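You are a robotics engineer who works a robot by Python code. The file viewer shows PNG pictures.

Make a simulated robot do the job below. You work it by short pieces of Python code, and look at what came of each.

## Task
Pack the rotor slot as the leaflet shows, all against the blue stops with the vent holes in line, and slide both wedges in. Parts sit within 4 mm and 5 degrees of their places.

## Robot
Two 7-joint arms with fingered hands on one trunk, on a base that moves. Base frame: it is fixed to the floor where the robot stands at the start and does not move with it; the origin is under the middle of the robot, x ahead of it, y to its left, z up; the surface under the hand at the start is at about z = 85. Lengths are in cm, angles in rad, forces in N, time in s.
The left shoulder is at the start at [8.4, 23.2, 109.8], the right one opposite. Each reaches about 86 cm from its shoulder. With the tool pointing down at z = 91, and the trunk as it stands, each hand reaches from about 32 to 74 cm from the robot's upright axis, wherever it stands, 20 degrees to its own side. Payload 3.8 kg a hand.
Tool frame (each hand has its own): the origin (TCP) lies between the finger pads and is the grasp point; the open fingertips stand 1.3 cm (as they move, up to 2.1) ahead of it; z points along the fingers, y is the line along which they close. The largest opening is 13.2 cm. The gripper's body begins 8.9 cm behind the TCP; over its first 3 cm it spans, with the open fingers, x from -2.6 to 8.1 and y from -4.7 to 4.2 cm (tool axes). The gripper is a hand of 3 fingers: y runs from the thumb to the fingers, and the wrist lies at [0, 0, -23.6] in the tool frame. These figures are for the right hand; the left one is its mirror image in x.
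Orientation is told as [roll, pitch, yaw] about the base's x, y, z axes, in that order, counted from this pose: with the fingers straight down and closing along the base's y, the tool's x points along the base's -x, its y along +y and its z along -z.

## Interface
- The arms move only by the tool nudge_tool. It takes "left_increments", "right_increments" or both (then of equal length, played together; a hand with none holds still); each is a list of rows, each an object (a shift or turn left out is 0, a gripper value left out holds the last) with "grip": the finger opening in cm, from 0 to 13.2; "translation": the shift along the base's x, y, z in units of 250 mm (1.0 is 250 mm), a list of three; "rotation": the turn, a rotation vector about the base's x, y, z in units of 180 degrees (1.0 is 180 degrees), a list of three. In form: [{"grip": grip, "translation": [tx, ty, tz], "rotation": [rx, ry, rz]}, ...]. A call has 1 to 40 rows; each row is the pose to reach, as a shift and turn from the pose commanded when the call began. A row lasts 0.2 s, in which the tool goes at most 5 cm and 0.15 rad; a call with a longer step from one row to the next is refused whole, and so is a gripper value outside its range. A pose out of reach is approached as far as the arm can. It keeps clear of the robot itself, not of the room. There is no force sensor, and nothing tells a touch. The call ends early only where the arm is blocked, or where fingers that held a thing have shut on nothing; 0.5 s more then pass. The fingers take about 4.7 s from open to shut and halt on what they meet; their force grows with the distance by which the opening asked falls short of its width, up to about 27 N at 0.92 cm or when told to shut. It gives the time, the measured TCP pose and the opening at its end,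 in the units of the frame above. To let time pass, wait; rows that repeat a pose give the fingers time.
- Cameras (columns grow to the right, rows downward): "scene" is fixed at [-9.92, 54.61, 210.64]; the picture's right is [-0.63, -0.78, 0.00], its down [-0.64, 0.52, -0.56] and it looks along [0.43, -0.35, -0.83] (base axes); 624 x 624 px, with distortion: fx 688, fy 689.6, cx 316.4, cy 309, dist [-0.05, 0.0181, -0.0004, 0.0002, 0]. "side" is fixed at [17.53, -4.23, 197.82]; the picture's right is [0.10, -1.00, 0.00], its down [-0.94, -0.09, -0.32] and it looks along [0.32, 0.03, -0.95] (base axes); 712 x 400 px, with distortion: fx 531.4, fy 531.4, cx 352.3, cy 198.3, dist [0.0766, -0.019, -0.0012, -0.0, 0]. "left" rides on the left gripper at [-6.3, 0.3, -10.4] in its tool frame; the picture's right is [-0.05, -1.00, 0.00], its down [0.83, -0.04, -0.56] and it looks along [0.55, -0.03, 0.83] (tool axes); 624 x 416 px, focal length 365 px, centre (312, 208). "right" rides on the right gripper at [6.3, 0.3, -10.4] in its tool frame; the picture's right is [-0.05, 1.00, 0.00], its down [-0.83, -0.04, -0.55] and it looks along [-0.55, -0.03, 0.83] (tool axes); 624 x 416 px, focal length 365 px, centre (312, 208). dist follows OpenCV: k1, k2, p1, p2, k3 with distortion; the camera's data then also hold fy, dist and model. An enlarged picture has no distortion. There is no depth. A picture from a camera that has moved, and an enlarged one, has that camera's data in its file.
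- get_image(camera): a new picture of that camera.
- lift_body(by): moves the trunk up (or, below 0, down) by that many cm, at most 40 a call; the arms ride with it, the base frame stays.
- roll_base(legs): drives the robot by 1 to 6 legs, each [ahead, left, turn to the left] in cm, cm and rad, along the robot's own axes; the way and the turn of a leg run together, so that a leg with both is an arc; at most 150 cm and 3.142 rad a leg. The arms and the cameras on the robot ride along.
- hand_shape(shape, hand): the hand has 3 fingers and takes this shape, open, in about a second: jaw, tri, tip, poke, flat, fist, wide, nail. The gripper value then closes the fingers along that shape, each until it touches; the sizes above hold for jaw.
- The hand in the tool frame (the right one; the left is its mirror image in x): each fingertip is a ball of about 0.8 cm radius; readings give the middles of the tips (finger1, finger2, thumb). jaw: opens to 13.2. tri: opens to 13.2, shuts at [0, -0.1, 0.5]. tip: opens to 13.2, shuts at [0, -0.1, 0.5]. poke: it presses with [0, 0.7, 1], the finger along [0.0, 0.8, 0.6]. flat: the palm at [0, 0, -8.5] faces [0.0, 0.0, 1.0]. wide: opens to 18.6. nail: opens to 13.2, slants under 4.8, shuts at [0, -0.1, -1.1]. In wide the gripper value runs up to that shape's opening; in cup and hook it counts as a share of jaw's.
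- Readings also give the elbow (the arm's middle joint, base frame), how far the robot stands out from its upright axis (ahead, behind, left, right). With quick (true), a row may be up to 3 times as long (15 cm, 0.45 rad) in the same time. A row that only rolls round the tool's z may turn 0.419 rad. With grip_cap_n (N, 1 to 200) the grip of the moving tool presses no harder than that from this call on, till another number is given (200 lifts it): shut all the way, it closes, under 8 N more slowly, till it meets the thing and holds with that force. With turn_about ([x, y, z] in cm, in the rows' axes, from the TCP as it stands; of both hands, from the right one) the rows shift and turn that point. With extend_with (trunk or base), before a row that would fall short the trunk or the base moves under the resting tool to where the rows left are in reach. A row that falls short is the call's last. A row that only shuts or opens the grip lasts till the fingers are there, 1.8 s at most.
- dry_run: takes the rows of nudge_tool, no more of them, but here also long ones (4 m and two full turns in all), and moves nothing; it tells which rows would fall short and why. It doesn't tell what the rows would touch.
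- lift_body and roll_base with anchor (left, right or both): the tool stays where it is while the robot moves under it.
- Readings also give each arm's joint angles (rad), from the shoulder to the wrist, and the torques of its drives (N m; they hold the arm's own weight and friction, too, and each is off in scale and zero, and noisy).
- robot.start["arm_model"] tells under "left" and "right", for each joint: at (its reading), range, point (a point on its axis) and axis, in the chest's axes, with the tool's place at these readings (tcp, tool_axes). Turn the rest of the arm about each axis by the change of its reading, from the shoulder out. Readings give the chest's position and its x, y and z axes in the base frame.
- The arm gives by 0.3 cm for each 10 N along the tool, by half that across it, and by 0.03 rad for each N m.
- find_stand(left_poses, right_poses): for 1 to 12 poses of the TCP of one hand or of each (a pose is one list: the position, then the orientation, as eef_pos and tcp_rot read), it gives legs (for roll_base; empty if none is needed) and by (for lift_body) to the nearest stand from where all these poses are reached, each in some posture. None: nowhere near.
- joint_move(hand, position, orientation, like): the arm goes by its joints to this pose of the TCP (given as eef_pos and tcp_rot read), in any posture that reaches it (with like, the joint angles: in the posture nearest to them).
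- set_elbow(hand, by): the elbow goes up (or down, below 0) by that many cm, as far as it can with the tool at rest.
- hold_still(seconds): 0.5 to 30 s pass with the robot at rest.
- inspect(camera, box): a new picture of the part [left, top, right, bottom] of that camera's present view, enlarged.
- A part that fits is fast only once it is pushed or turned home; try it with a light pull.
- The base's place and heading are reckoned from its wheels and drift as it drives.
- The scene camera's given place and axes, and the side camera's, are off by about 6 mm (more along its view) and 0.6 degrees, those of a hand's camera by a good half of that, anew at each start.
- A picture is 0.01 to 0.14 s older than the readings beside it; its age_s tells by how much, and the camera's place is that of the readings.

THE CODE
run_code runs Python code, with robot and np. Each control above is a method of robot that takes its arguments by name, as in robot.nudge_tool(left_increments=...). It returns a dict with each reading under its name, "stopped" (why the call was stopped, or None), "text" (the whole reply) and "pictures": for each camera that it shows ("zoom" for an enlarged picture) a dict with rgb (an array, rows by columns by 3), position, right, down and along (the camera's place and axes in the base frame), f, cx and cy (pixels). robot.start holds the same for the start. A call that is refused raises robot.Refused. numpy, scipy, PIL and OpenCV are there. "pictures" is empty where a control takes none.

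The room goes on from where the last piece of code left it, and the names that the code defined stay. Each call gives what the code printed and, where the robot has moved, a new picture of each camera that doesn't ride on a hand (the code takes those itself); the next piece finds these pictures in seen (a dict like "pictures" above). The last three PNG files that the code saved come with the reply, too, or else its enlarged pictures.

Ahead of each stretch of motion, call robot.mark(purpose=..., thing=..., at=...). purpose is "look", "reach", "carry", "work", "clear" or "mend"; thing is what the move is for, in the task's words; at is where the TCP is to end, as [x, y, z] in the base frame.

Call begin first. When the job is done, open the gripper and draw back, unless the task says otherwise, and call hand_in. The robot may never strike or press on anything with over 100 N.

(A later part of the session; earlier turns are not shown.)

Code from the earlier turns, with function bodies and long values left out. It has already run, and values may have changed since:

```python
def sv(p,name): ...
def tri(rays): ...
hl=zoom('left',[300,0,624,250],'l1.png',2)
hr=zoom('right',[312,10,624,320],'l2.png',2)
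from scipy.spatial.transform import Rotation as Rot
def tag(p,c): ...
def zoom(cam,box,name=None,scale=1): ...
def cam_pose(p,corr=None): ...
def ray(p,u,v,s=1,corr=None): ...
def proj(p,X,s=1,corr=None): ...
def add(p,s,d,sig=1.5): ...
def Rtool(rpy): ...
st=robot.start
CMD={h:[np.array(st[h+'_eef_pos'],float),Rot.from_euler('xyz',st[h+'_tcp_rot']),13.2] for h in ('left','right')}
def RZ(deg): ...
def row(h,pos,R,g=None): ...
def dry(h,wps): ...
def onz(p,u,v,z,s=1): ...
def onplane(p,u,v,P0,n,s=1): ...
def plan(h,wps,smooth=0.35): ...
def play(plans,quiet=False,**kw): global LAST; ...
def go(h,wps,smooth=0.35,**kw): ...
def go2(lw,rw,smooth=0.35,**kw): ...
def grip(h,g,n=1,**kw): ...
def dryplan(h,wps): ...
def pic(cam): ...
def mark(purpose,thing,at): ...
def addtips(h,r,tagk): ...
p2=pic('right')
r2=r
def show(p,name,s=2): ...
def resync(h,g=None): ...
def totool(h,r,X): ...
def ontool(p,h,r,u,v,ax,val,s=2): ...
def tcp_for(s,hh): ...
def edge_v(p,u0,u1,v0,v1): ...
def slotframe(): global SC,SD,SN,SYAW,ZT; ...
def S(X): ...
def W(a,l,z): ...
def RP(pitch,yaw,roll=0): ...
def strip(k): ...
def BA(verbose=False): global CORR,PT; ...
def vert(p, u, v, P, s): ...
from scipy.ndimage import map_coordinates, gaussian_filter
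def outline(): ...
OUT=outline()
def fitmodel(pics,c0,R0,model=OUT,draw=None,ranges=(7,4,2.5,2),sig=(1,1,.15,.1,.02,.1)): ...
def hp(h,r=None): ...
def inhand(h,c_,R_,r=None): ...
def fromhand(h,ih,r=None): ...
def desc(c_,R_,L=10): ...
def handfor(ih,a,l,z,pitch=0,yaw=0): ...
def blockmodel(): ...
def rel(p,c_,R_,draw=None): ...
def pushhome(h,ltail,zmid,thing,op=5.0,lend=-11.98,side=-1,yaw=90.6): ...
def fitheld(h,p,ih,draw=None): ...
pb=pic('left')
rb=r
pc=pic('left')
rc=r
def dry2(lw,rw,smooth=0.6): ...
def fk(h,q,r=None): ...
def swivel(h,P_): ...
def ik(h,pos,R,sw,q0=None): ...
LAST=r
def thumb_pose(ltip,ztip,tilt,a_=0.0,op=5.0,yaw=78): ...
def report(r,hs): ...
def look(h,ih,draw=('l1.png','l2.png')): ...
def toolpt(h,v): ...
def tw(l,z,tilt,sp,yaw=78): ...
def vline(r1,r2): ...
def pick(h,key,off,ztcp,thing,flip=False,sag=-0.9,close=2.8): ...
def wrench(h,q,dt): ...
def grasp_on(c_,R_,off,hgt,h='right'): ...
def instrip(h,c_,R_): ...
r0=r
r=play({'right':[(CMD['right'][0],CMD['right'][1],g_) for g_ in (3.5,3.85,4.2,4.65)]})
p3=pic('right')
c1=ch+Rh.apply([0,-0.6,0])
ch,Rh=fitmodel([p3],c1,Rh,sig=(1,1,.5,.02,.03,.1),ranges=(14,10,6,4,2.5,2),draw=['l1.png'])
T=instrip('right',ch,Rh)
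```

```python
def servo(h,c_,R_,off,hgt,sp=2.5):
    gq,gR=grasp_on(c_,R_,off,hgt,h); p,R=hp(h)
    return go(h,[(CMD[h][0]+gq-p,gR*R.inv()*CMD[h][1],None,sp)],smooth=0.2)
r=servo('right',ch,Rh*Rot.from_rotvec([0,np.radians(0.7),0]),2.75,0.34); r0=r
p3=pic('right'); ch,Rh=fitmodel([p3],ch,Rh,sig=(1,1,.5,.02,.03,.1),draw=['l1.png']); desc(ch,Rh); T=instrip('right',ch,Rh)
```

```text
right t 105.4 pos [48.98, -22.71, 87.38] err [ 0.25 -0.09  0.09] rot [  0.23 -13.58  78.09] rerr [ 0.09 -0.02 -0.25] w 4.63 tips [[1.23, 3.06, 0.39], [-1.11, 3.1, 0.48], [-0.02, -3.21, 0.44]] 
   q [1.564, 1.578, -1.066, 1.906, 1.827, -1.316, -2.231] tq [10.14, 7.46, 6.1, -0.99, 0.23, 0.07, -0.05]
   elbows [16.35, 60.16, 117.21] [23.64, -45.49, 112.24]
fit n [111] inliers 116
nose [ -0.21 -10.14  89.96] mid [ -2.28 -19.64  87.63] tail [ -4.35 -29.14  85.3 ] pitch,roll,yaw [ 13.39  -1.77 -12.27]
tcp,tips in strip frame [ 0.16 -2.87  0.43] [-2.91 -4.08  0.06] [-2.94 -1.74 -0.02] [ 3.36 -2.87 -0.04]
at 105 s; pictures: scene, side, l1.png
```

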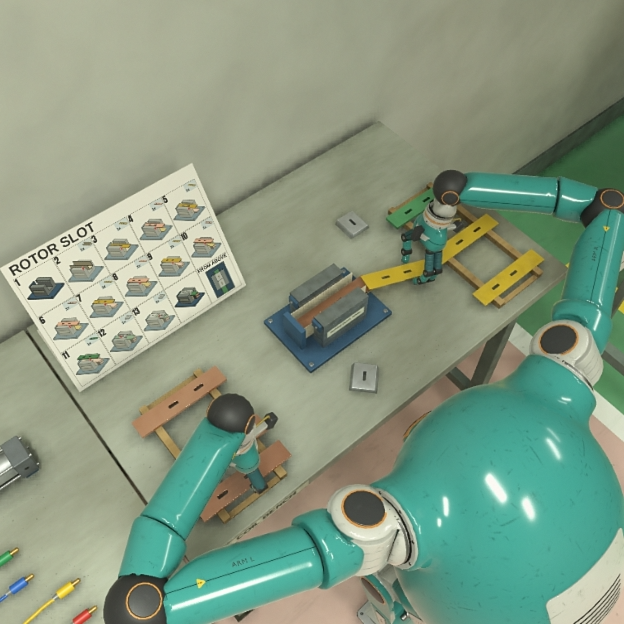

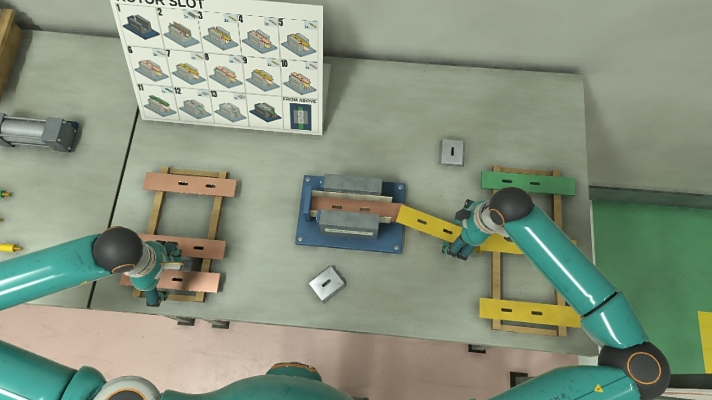

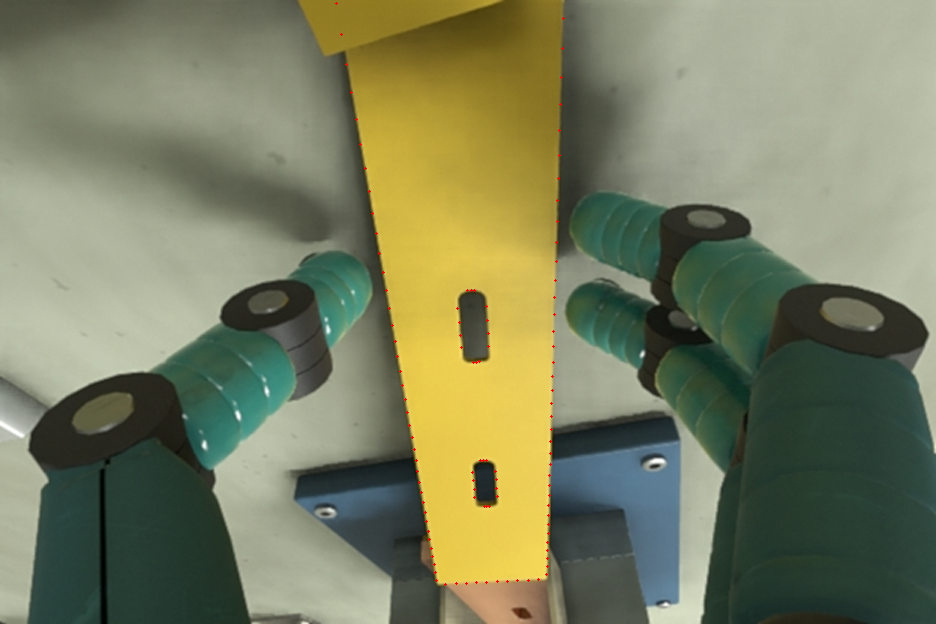

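```python
r=go('right',[(CMD['right'][0]+Rh.apply([-0.1,0,-0.06]),None,None,2)],smooth=0.1); r0=r
p3=pic('right'); ch,Rh=fitmodel([p3],ch,Rh,sig=(1,1,.5,.01,.02,.1)); T=instrip('right',ch,Rh)
if 0.28<T[0,2]<0.45:
    r=grip('right',3.0,2,grip_cap_n=18)
    p3=pic('right'); ch,Rh=fitmodel([p3],ch,Rh,sig=(1,1,.5,.03,.03,.1)); desc(ch,Rh); instrip('right',ch,Rh); show(p3,'l1.png',1.5)
    print(wrench('right',r['right_joint angles'],np.array(r['right_joint torques'])-r0['right_joint torques']))
p4=zoom('scene',[385,245,445,305],'l2.png',1.2)
```

```text
right t 105.9 pos [48.71, -22.62, 87.24] err [ 0.07 -0.03  0.01] rot [  0.23 -13.52  77.98] rerr [ 0.04 -0.01 -0.37] w 4.63 tips [[1.23, 3.06, 0.39], [-1.11, 3.1, 0.48], [-0.02, -3.21, 0.44]] 
   q [1.56, 1.578, -1.066, 1.909, 1.826, -1.314, -2.227] tq [10.25, 7.03, 6.11, -0.56, 0.12, 0.15, -0.07]
   elbows [16.35, 60.16, 117.21] [23.64, -45.49, 112.24]
fit n [111] inliers 116
tcp,tips in strip frame [-0.13 -2.89  0.39] [-3.2  -4.1   0.03] [-3.22 -1.76 -0.06] [ 3.08 -2.88 -0.07]
right t 107.1 pos [48.7, -22.62, 87.23] err [ 0.06 -0.03 -0.  ] rot [  0.23 -13.52  78.09] rerr [ 0.04 -0.01 -0.25] w 3.63 tips [[1.22, 2.53, 0.54], [-1.2, 2.48, 0.54], [0.01, -2.61, 0.42]] 
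   q [1.56, 1.578, -1.066, 1.909, 1.826, -1.314, -2.227] tq [10.41, 6.89, 6.25, -0.7, 0.15, 0.11, -0.01]
   elbows [16.35, 60.16, 117.21] [23.64, -45.49, 112.24]
fit n [106] inliers 109
nose [ -0.17 -10.13  89.88] mid [ -2.32 -19.62  87.58] tail [ -4.46 -29.11  85.27] pitch,roll,yaw [ 13.17  -2.29 -12.78]
tcp,tips in strip frame [-0.07 -2.88  0.33] [-2.6  -4.1  -0.17] [-2.56 -1.68 -0.16] [ 2.53 -2.88 -0.14]
[-0.23 -0.04 -0.53  0.04 -0.11  0.04]
at 107 s; pictures: scene, side, l1.png, l2.png
```

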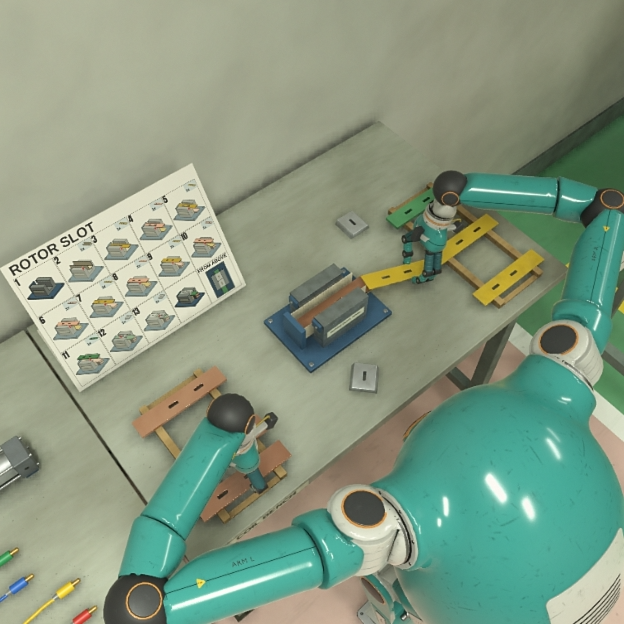

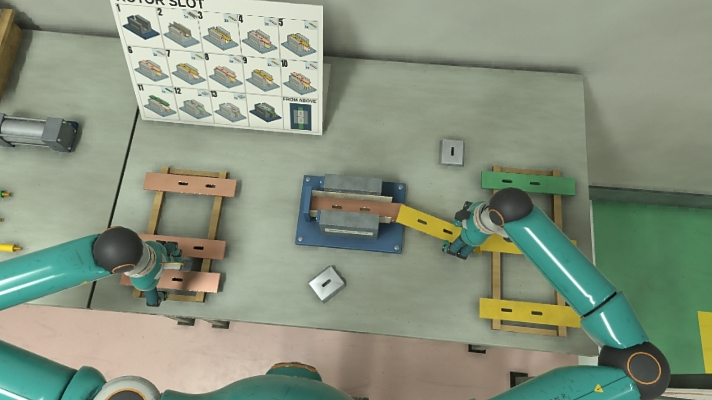

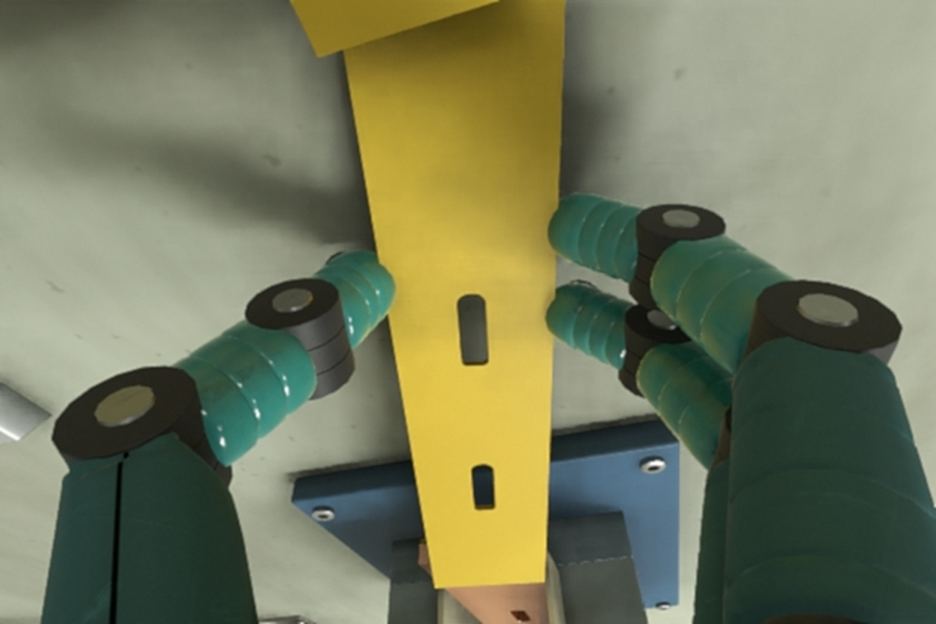

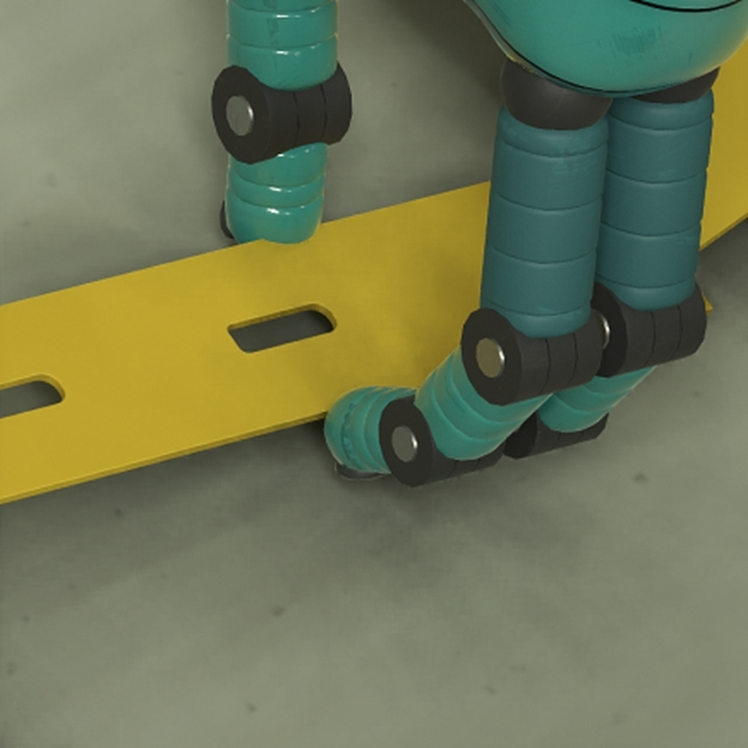

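```python
IH=inhand('right',ch,Rh)
def bynose(ih,a_,l,z,pitch,yaw):
    R_=RZ(SYAW-90)*Rot.from_rotvec(np.radians([pitch,0,yaw])); m=S(W(a_,l,z)-R_.apply([0,10,0])); return handfor(ih,*m,pitch,yaw)
w=[(CMD['right'][0]+[0,0.15,0.65],None,None,2.5),(*bynose(IH,0.3,-9.1,90.7,13.6,1),None,4),(*bynose(IH,0.1,-9.0,93.8,0.4,0),None,5)]
dryplan('right',w)
mark('carry','yellow strip',W(0,-13.3,90.1))
r=go('right',w,smooth=0.4)
ps,f1,f2=look('right',IH); instrip('right',*f1);
```

```text
14 every row is in reach
right t 110.2 pos [51.86, -22.12, 93.97] err [ 0.12 -0.07 -0.07] rot [-0.11 -0.57 90.81] rerr [-0.03 -0.11 -0.03] w 3.62 tips [[1.22, 2.53, 0.54], [-1.2, 2.48, 0.54], [0.01, -2.61, 0.42]] 
   q [1.798, 1.382, -1.058, 1.747, 1.73, -1.705, -2.344] tq [12.93, 4.85, 6.07, -0.72, -0.03, -0.09, -0.06]
   elbows [16.35, 60.16, 117.21] [29.21, -41.77, 112.8]
fit n [105] inliers 107
nose [ 0.07 -9.09 93.68] mid [  0.08 -19.09  93.76] tail [  0.09 -29.09  93.83] pitch,roll,yaw [-0.43 -1.34  0.07]
fit n [0] inliers 6
block seen at [ 0.    0.   94.59] [0. 0. 0.]
REL nose [ 0.07 -9.09 93.68] mid [  0.08 -19.09  93.76] tail [  0.09 -29.09  93.83] pitch,roll,yaw [-0.43 -1.34  0.07]
tcp,tips in strip frame [ 0.06 -2.86  0.19] [-2.48 -4.07 -0.32] [-2.43 -1.65 -0.27] [ 2.66 -2.86 -0.29]
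at 110 s; pictures: scene, side, l1.png, l2.png
```

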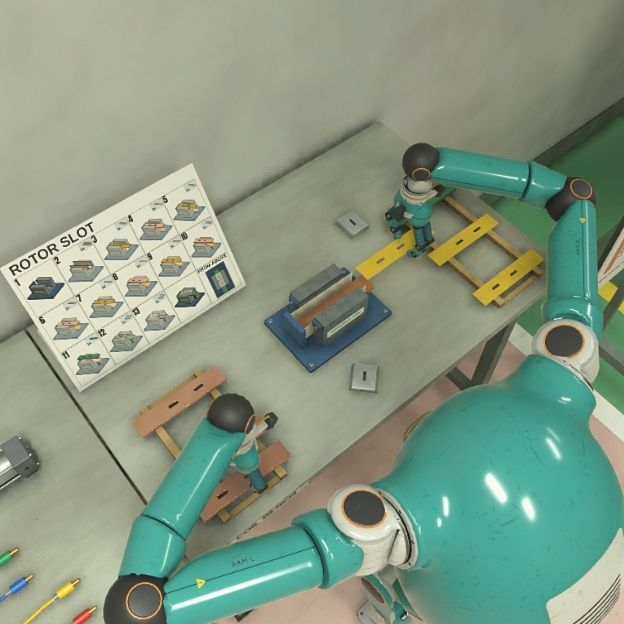

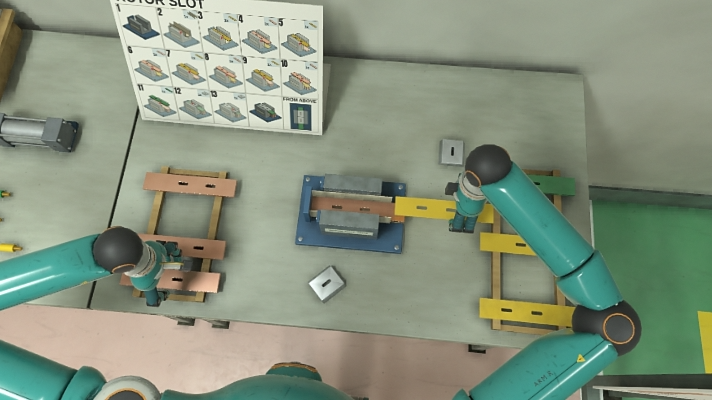

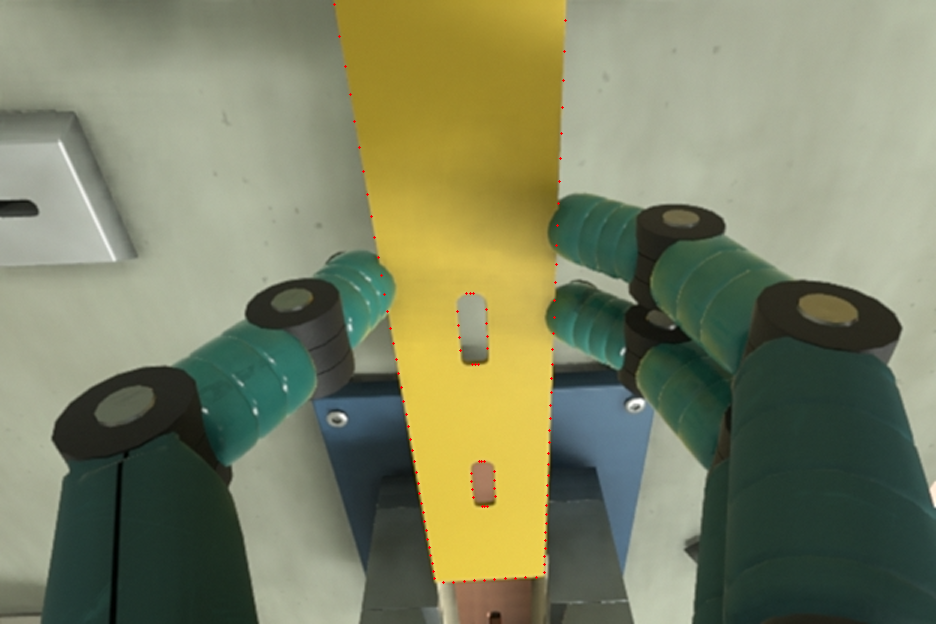

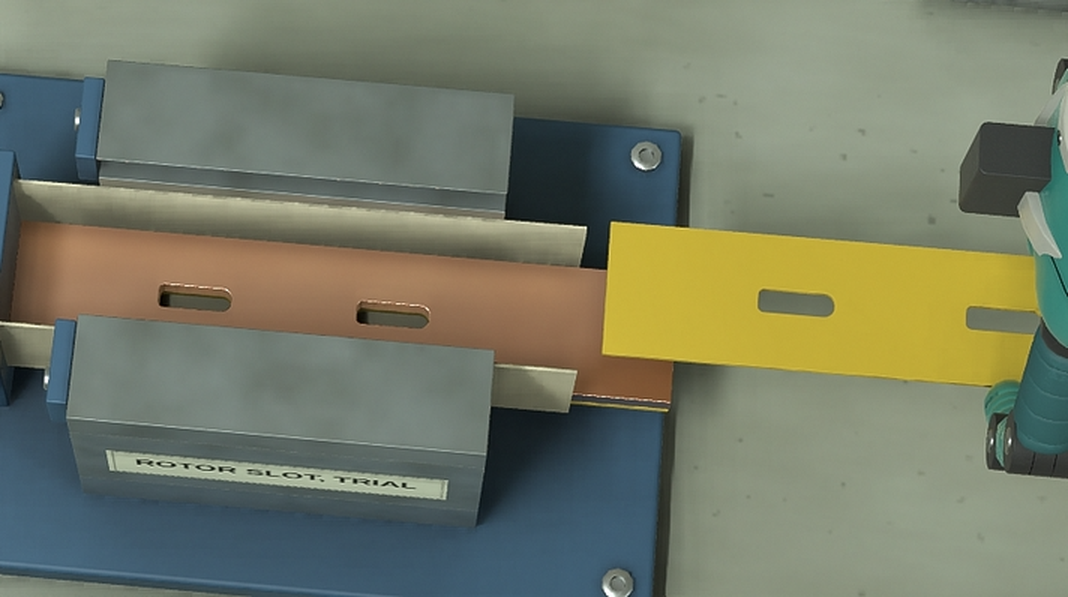

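```python
IH=inhand('right',*f1)
hq,hR=handfor(IH,-0.08,-10.4,93.5,-0.3)
r=go('right',[(hq,hR,None,6)],smooth=0.5)
ps,f1,f2=look('right',IH)
def zpics(h): return [zoom(h,b_) for b_ in ([208,0,416,139],[208,135,416,274],[208,277,416,416])]
zp=zpics('right'); cz,Rz=fitmodel(zp,*f1,sig=(1,1,.5,.03,.03,.1),ranges=(10,6,4,3),draw=[None,'l3.png',None]); desc(cz,Rz); instrip('right',cz,Rz);
```

```text
right t 112.5 pos [51.64, -13.49, 93.69] err [ 0.06 -0.06 -0.02] rot [-0.11 -0.69 90.81] rerr [-0.02 -0.11  0.08] w 3.62 tips [[1.22, 2.53, 0.54], [-1.2, 2.48, 0.54], [0.01, -2.61, 0.42]] 
   q [1.862, 1.19, -1.087, 1.766, 1.707, -1.712, -2.133] tq [14.4, 4.76, 6.31, -0.53, 0.04, -0.1, -0.03]
   elbows [16.56, 60.04, 117.55] [34.02, -37.4, 112.62]
fit n [106] inliers 109
nose [-0.02 -0.41 93.51] mid [ -0.   -10.41  93.55] tail [  0.01 -20.41  93.59] pitch,roll,yaw [-0.21 -1.39  0.08]
fit n [71] inliers 77
block seen at [-0.06  0.02 94.57] [-0.02  0.09 -0.12]
REL nose [ 0.04 -0.43 93.53] mid [  0.04 -10.43  93.57] tail [  0.03 -20.43  93.61] pitch,roll,yaw [-0.23 -1.29 -0.04]
fit n [16, 33, 57] inliers 102
nose [-0.01 -0.39 93.48] mid [  0.   -10.39  93.53] tail [  0.01 -20.39  93.59] pitch,roll,yaw [-0.33 -1.07  0.07]
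tcp,tips in strip frame [ 0.03 -2.93  0.14] [-2.51 -4.14 -0.38] [-2.46 -1.72 -0.34] [ 2.64 -2.93 -0.32]
at 113 s; pictures: scene, side, l1.png, l2.png, l3.png
```

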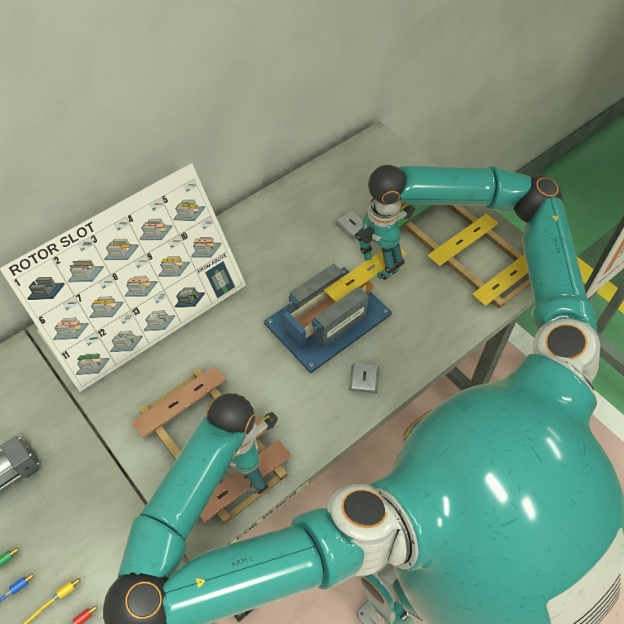

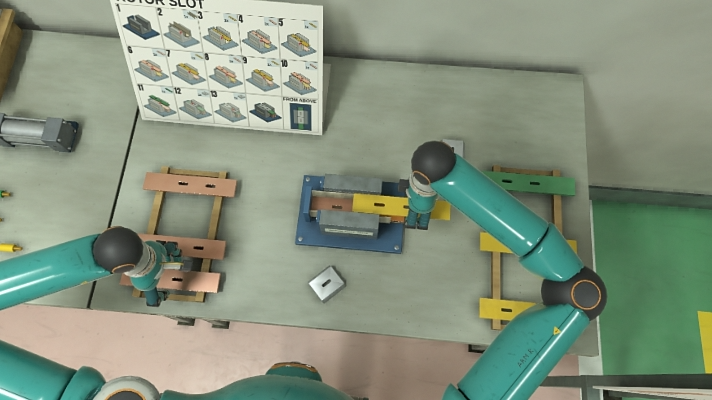

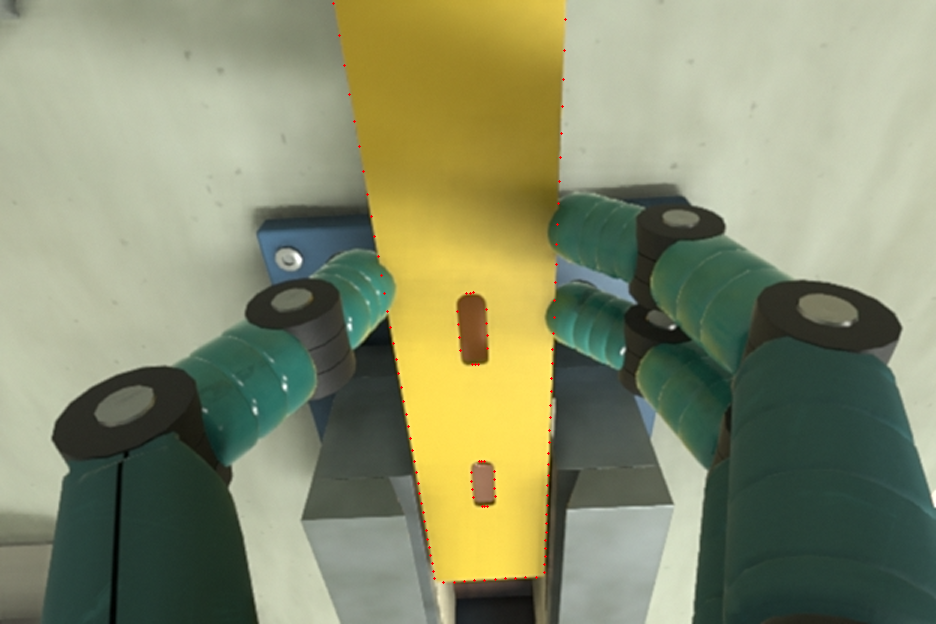

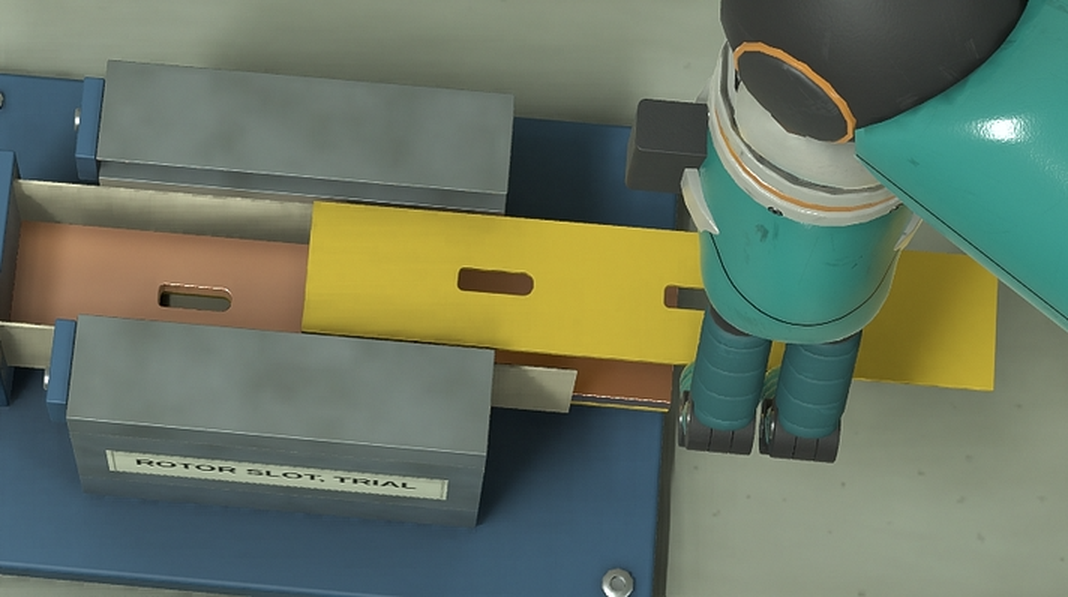

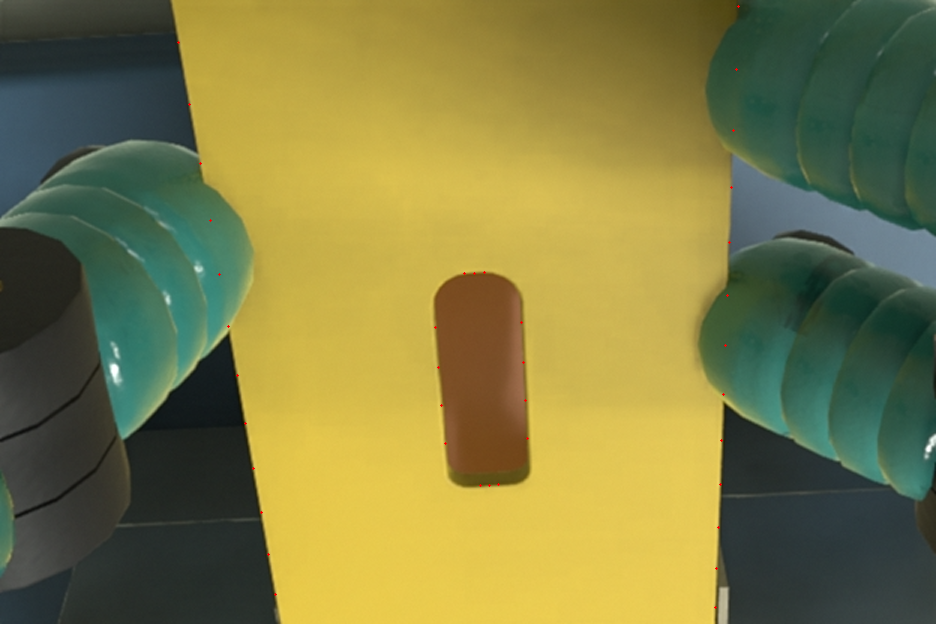

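```python
def mount(h,p,r):
    R=Rtool(r[h+'_tcp_rot']); return R.T@(np.array(p['position'])-r[h+'_eef_pos']),R.T@np.array([p['right'],p['down'],p['along']]).T
MS={'right':[mount('right',hr,st),mount('right',p2,r2),mount('right',ps[0],LAST),mount('right',zp[0],LAST)],'left':[mount('left',hl,st),mount('left',pb,rb),mount('left',pc,rc),mount('left',pic('left'),LAST)]}
for h in MS:
    for m in MS[h]: print(h,m[0],Rot.from_matrix(m[1]@MS[h][0][1].T).as_rotvec(degrees=True))
p0=CMD['right'][0]
r=go('right',[(p0+[-0.06,0,-1.6],None,None,2.5),(p0+[-0.1,0,-3.6],None,None,4)],smooth=0.35)
pr=pic('right'); cc,Rc=fitheld('right',pr,IH,'l1.png'); desc(cc,Rc); print(mount('right',pr,LAST)[0])
p4=zoom('scene',[330,240,420,330],'l2.png',1.2)
```

```text
right [  6.25   0.38 -10.42] [ 0. -0. -0.]
right [  6.31   0.36 -10.36] [-0.21  0.11  0.11]
right [  6.3    0.4  -10.42] [ 0.15 -0.23 -0.02]
right [  6.3    0.4  -10.42] [ 0.15 -0.23 -0.02]
left [ -6.32   0.31 -10.47] [-0. -0.  0.]
left [ -6.22   0.47 -10.45] [ 0.04 -0.16  0.13]
left [ -6.28   0.26 -10.41] [ 0.04 -0.21  0.17]
left [ -6.19   0.32 -10.4 ] [-0.07 -0.04 -0.  ]
right t 114.5 pos [51.52, -13.45, 90.07] err [ 0.04 -0.02 -0.04] rot [-0.11 -0.69 90.81] rerr [-0.02 -0.11  0.08] w 3.57 tips [[1.22, 2.53, 0.54], [-1.2, 2.48, 0.54], [0.01, -2.61, 0.42]] 
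   q [1.813, 1.192, -1.131, 1.798, 1.665, -1.637, -2.126] tq [13.61, 5.34, 6.23, 0.11, 0.09, -0.03, -0.08]
   elbows [16.55, 59.87, 117.38] [33.72, -37.58, 111.4]
fit n [75] inliers 65
nose [-0.05 -0.56 91.02] mid [ -0.01 -10.54  90.4 ] tail [  0.03 -20.53  89.78] pitch,roll,yaw [3.54 6.94 0.43]
[  6.29   0.29 -10.42]
at 114 s; pictures: scene, side, l1.png, l2.png
```

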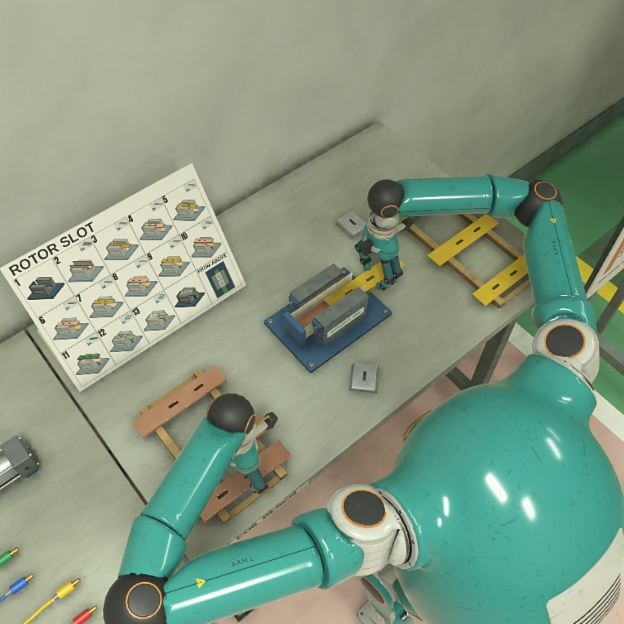

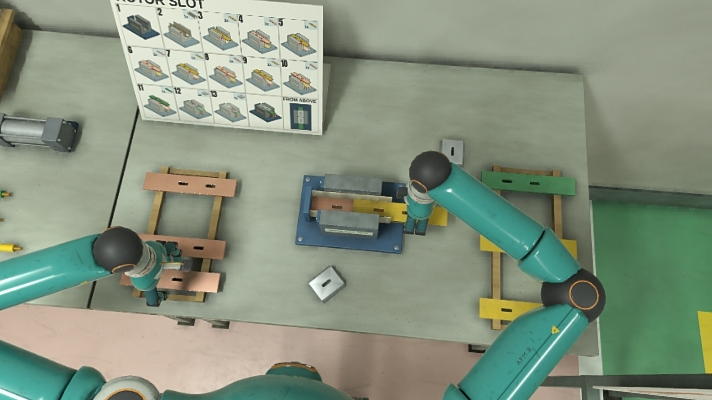

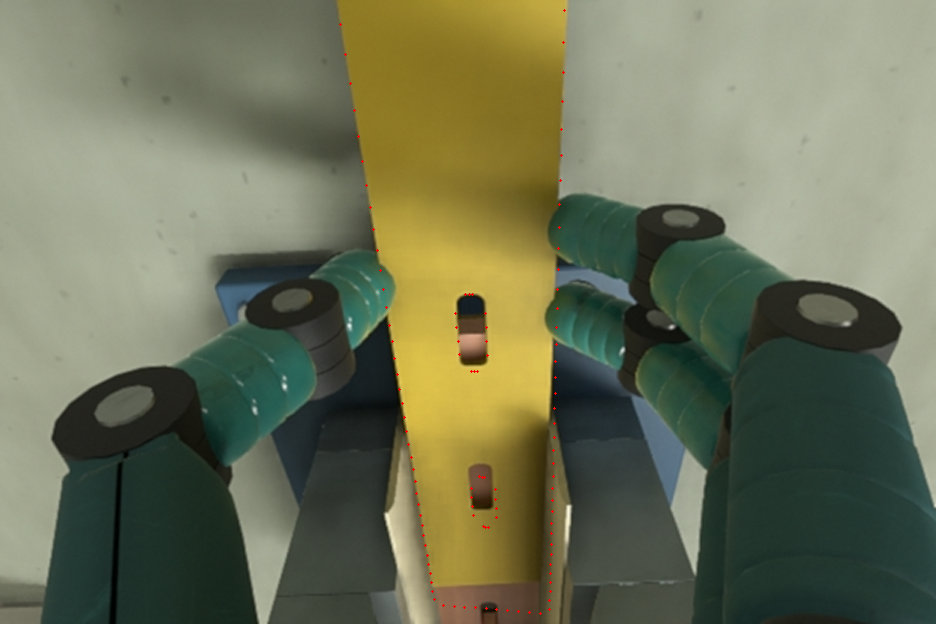

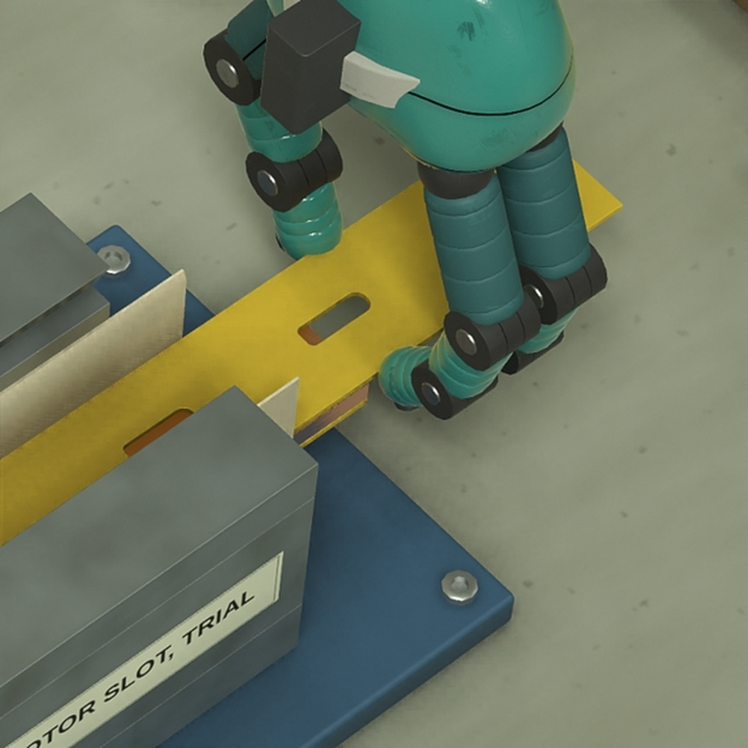

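```python
r=pushhome('right',-20.45,89.72,'yellow strip',yaw=86,lend=-11.78)
print(S(toolpt('right',[0,-3.39,0.4])))
p3=pic('right'); show(p3,'l1.png',1.2)
p5=zoom('side',[295,165,415,232],'l2.png',1.5)
c,d,yw=strip('c1'); pl=pic('left')
ca,Ra=fitmodel([pl],c,RZ(yw-90),sig=(1,1,.2,.005,.005,.05),ranges=(10,6,4,2.5,2),draw=['l3.png']); print(ca,ca-c,Ra.as_rotvec(degrees=True)); instrip('left',ca,Ra); print(CMD['left'][0],LAST['left_eef_pos'])
```

```text
right t 119.7 pos [48.24, -12.04, 90.09] err [ 0.05 -0.04  0.07] rot [ 0.   -0.06 85.94] rerr [ 0.06 -0.   -0.06] w 5.0 tips [[1.26, 3.18, 0.53], [-1.27, 3.25, 0.58], [-0.06, -3.36, 0.38]] 
   q [1.824, 1.208, -1.121, 1.93, 1.681, -1.646, -1.92] tq [13.91, 3.24, 6.1, -0.72, 0.2, 0.34, -0.06]
   elbows [16.72, 59.93, 117.22] [33.3, -38.0, 111.13]
[ -3.35 -11.82  90.09]
[  0.03 -12.11  89.69]
fit n [101] inliers 99
[32.86 35.66 87.39] [-0.15  0.18 -0.1 ] [-0.17 -0.03  0.84]
tcp,tips in strip frame [ 0.08 -0.67  2.75] [ 3.33 -1.85  2.27] [3.41 0.56 2.22] [-3.39 -0.66  2.42]
[33.01 35.18 90.2 ] [32.94, 35.0, 90.14]
at 120 s; pictures: scene, side, l1.png, l2.png, l3.png
```

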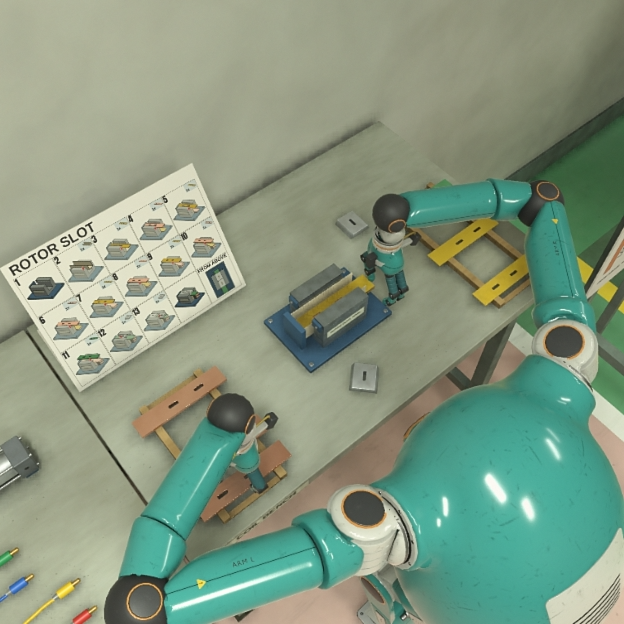

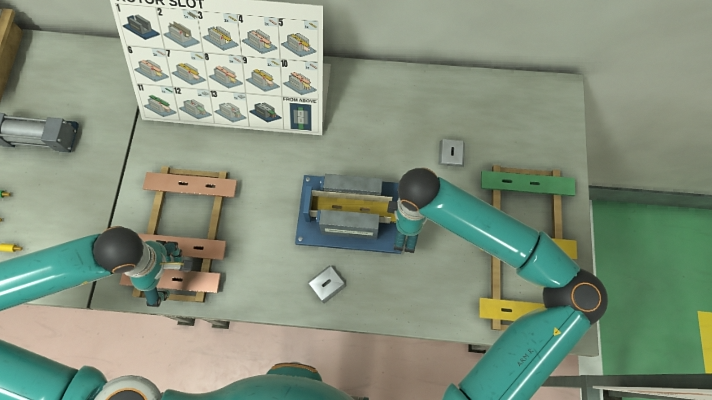

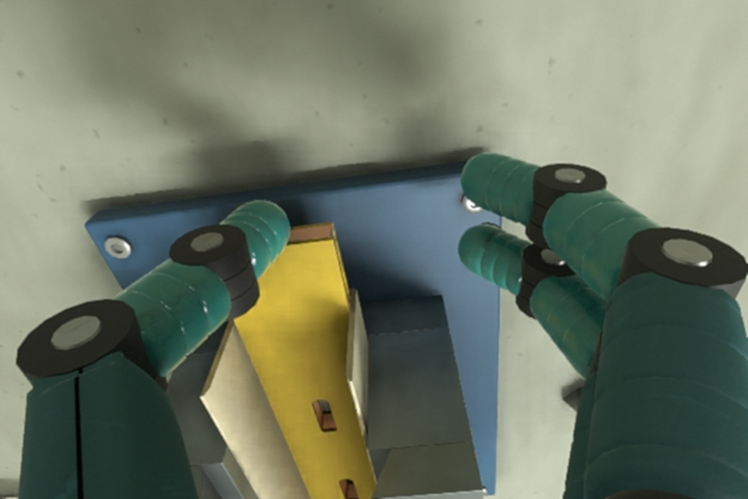

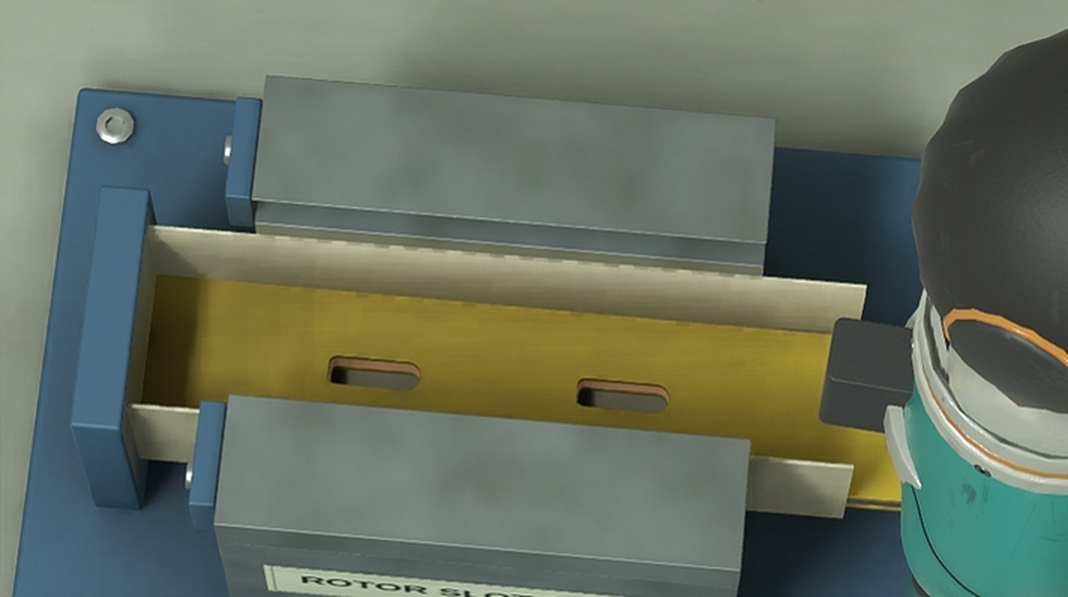

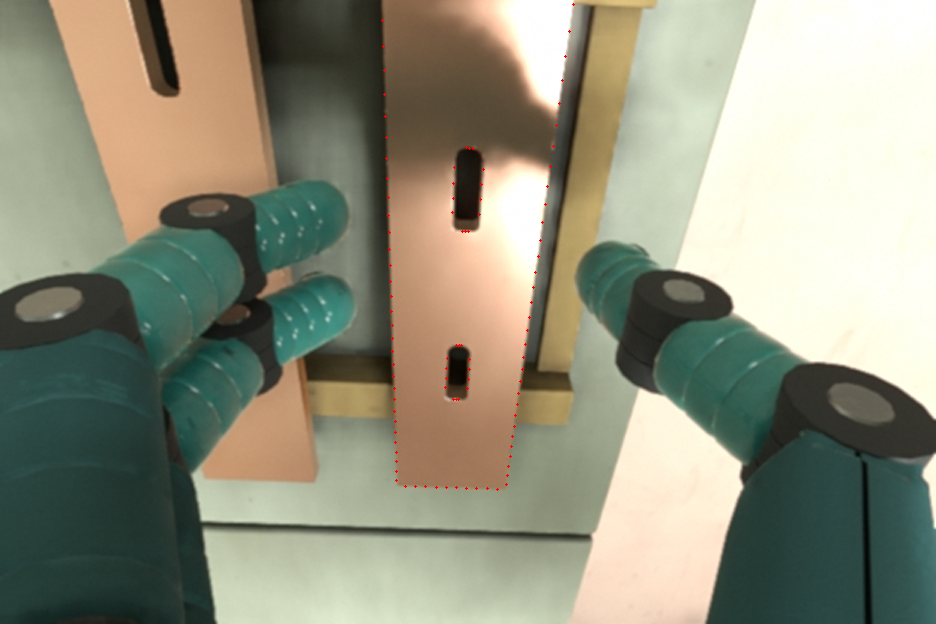

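```python
def fitheld(h,p,ih,draw=None,rng=(-4,2.1)):
    c0,R0=fromhand(h,ih); tp=hp(h)[0]; best=None
    im=gaussian_filter(np.asarray(p['rgb']).astype(float),(1,1,0)); gm=np.sqrt(sum(np.gradient(im[...,k])[0]**2 for k in range(3)))
    E=OUT[0][np.abs(OUT[1][:,1])>0]
    for dp in np.arange(*rng,0.2):
        dR=Rot.from_rotvec(R0.apply([1,0,0])*np.radians(dp)); c1=tp+dR.apply(c0-tp); R1=dR*R0
        uv=proj(p,c1+R1.apply(E)); sc=np.minimum(map_coordinates(gm,[uv[:,1],uv[:,0]],order=1),20).sum()
        if best is None or sc>best[0]: best=(sc,c1,R1,dp)
    return fitmodel([p],best[1],best[2],draw=[draw] if draw else None,sig=(.5,.5,.15,.05,.01,.05),ranges=(4,3,2))
def take(h,c_,R_,off,hgt,thing,win,cap,close,lift=1.5):
    gq,gR=grasp_on(c_,R_,off,hgt,h); mark('reach',thing,gq)
    r=go(h,[(gq+[0,0,1.4],gR,4.85,5),(gq,None,None,3.5)],smooth=0.3)
    for k in range(3):
        c_,R_=fitmodel([pic(h)],c_,R_,sig=(1,1,.5,.004,.005,.1)); T=instrip(h,c_,R_)
        if win[0]<T[0,2]<win[1] and abs(T[0,1]+off)<0.25 and abs(T[0,0])<0.3: break
        assert k<2
        r=go(h,[(CMD[h][0]+R_.apply(np.array([0,-off,hgt])-T[0])*0.8,None,None,2)],smooth=0.1)
    r0=r; r=grip(h,close,2,grip_cap_n=cap)
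    c_,R_=fitmodel([pic(h)],c_,R_,sig=(1,1,.5,.02,.02,.1)); T=instrip(h,c_,R_)
    F=wrench(h,r[h+'_joint angles'],np.array(r[h+'_joint torques'])-r0[h+'_joint torques']); print('F',F)
    ih=inhand(h,c_,R_)
    assert 3.5<r[h+'_gripper_width']<3.9 and F[2]<4
    r=go(h,[(CMD[h][0]+[0,0,lift],None,None,3)],smooth=0.45)
    c_,R_=fitheld(h,pic(h),ih,'l1.png'); instrip(h,c_,R_); ih=inhand(h,c_,R_); print('in hand',ih[0],ih[1].as_euler('xyz',degrees=True))
    return ih
IH=take('left',ca,RZ(0.84),0.2,0.03,'copper bar',(-0.12,0.17),200,2.6)
```

```text
left t 120.9 pos [32.67, 35.32, 87.31] err [-0.19 -0.14 -0.11] rot [  0.06   0.06 -89.21] rerr [ 0.06 -0.06 -0.05] w 4.89 tips [[-1.18, 3.19, 0.48], [1.14, 3.23, 0.52], [-0.01, -3.33, 0.38]] 
   q [1.763, 1.836, -1.269, 2.513, -1.412, 1.368, -2.03] tq [4.57, 5.08, 4.57, -0.51, 0.08, -0.06, 0.03]
   elbows [17.04, 60.14, 116.29] [33.3, -38.0, 111.13]
fit n [100] inliers 93
tcp,tips in strip frame [-0.14 -0.21 -0.11] [ 3.05 -1.4  -0.6 ] [ 3.09  0.92 -0.63] [-3.47 -0.22 -0.49]
left t 122.3 pos [32.68, 35.29, 87.29] err [-0.18 -0.17 -0.13] rot [  0.06   0.06 -89.21] rerr [ 0.06 -0.06 -0.05] w 3.64 tips [[-1.22, 2.73, 0.55], [1.25, 2.63, 0.46], [0.08, -2.35, 0.26]] 
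   q [1.763, 1.836, -1.269, 2.515, -1.414, 1.367, -2.028] tq [4.38, 5.81, 4.57, -1.08, 0.06, 0.06, 0.06]
   elbows [17.04, 60.14, 116.29] [33.3, -38.0, 111.13]
fit n [93] inliers 84
tcp,tips in strip frame [-0.12 -0.26 -0.14] [ 2.61 -1.48 -0.7 ] [ 2.51  0.99 -0.6 ] [-2.47 -0.17 -0.4 ]
F [-0.6  -1.56 -0.68  0.24 -0.17 -0.03]
left t 123.8 pos [32.66, 35.32, 88.9] err [-0.2  -0.14 -0.02] rot [  0.06   0.06 -89.21] rerr [ 0.06 -0.06 -0.05] w 3.6 tips [[-1.22, 2.73, 0.55], [1.25, 2.63, 0.46], [0.08, -2.35, 0.26]] 
   q [1.792, 1.848, -1.234, 2.508, -1.356, 1.405, -2.04] tq [5.18, 5.34, 4.5, -2.06, -0.05, -0.01, -0.02]
   elbows [16.34, 60.07, 116.85] [33.3, -38.0, 111.13]
fit n [91] inliers 85
tcp,tips in strip frame [-0.09 -0.31 -0.06] [ 2.64 -1.52 -0.62] [ 2.54  0.95 -0.5 ] [-2.44 -0.22 -0.32]
in hand [-0.31  0.09  0.05] [-0.69  0.08 90.  ]
at 124 s; pictures: scene, side, l1.png
```

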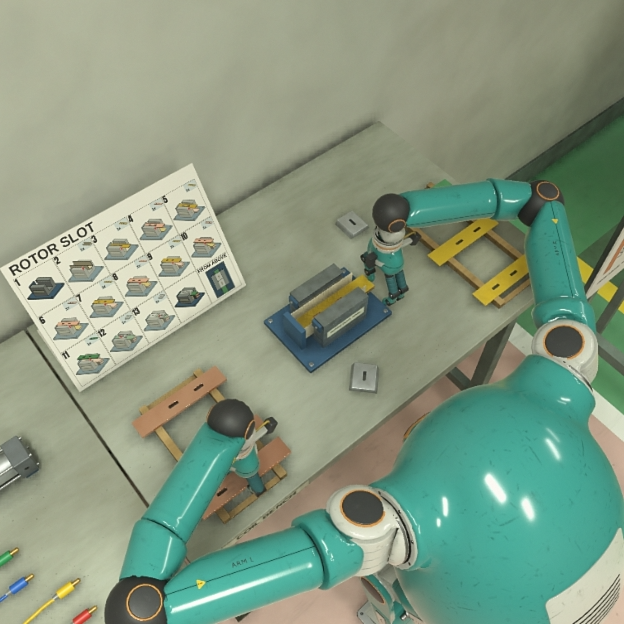

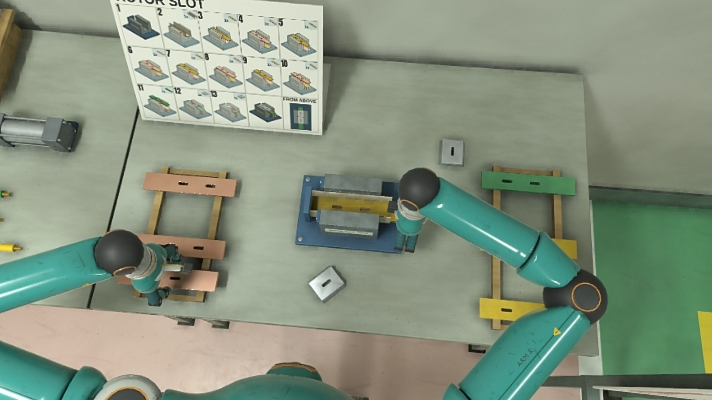

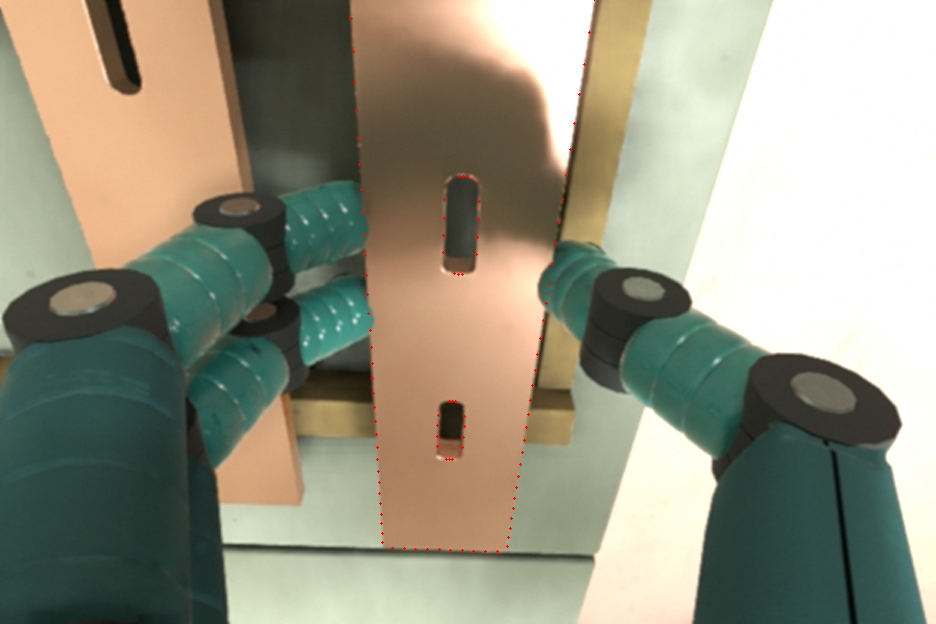

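```python
hq,hR=handfor(IH,-0.1,-10.4,95.65,-0.1); print(S(hq),hR.as_euler('xyz',degrees=True))
p0=CMD['left'][0]
wl=[(p0+[1.5,-1,3],None,None,7),(W(-8,23,96.6),hR,None,11),(hq+[-1,8,1.2],None,None,11),(hq+[0,1.0,1.0],None,None,10),(hq,None,None,5)]
ZS=89.8
tq,tR=thumb_pose(-20.45,ZS-1.05,42,-0.2)
wr=[(CMD['right'][0]+[0,-3,0],None,None,6),(tq+[0,-0.9,0],tR,None,4)]
if dry2(wl+[(hq-[0,0,4.8],None,None,4)],wr):
    mark('carry','copper bar',hq-[0,0,4.8])
    r=go2(wl,wr,smooth=0.7)
    ps,f1,f2=look('left',IH,('l1.png',None))
```

```text
[ -0.19 -10.71  95.59] [ -0.     0.59 -89.27]
36 ['every row is in reach']
left t 130.2 pos [51.33, -10.97, 95.45] err [-0.05 -0.09 -0.14] rot [  0.11   0.46 -89.21] rerr [-0.13 -0.12  0.06] w 3.6 tips [[-1.19, 2.64, 0.52], [1.2, 2.66, 0.55], [0.08, -2.35, 0.26]] 
   q [2.283, 0.096, -1.246, 0.749, -1.466, 1.707, -1.974] tq [14.66, 10.48, 4.4, -0.15, -0.07, -0.04, 0.1]
right t 130.2 pos [48.25, -21.49, 89.55] err [ 0.07 -0.2  -0.01] rot [ 11.12 -40.68  73.74] rerr [-0.08 -0.06 -0.15] w 5.07 tips [[1.26, 3.18, 0.53], [-1.27, 3.25, 0.58], [-0.04, -3.41, 0.35]] 
   q [1.302, 1.648, -0.92, 1.73, 2.381, -1.18, -2.683] tq [9.22, 10.25, 6.24, -0.58, 0.55, 0.1, -0.02]
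   elbows [36.61, 14.51, 115.0] [20.56, -47.75, 111.02]
fit n [94] inliers 90
nose [-0.23 -0.49 95.54] mid [ -0.21 -10.49  95.58] tail [ -0.18 -20.49  95.61] pitch,roll,yaw [-0.19  0.38  0.15]
fit n [99] inliers 94
block seen at [-0.15  0.22 94.56] [ 0.02  0.28 -0.05]
REL nose [-0.07 -0.71 95.58] mid [ -0.06 -10.71  95.61] tail [ -0.04 -20.71  95.64] pitch,roll,yaw [-0.17  0.66  0.1 ]
at 130 s; pictures: scene, side, l1.png
```

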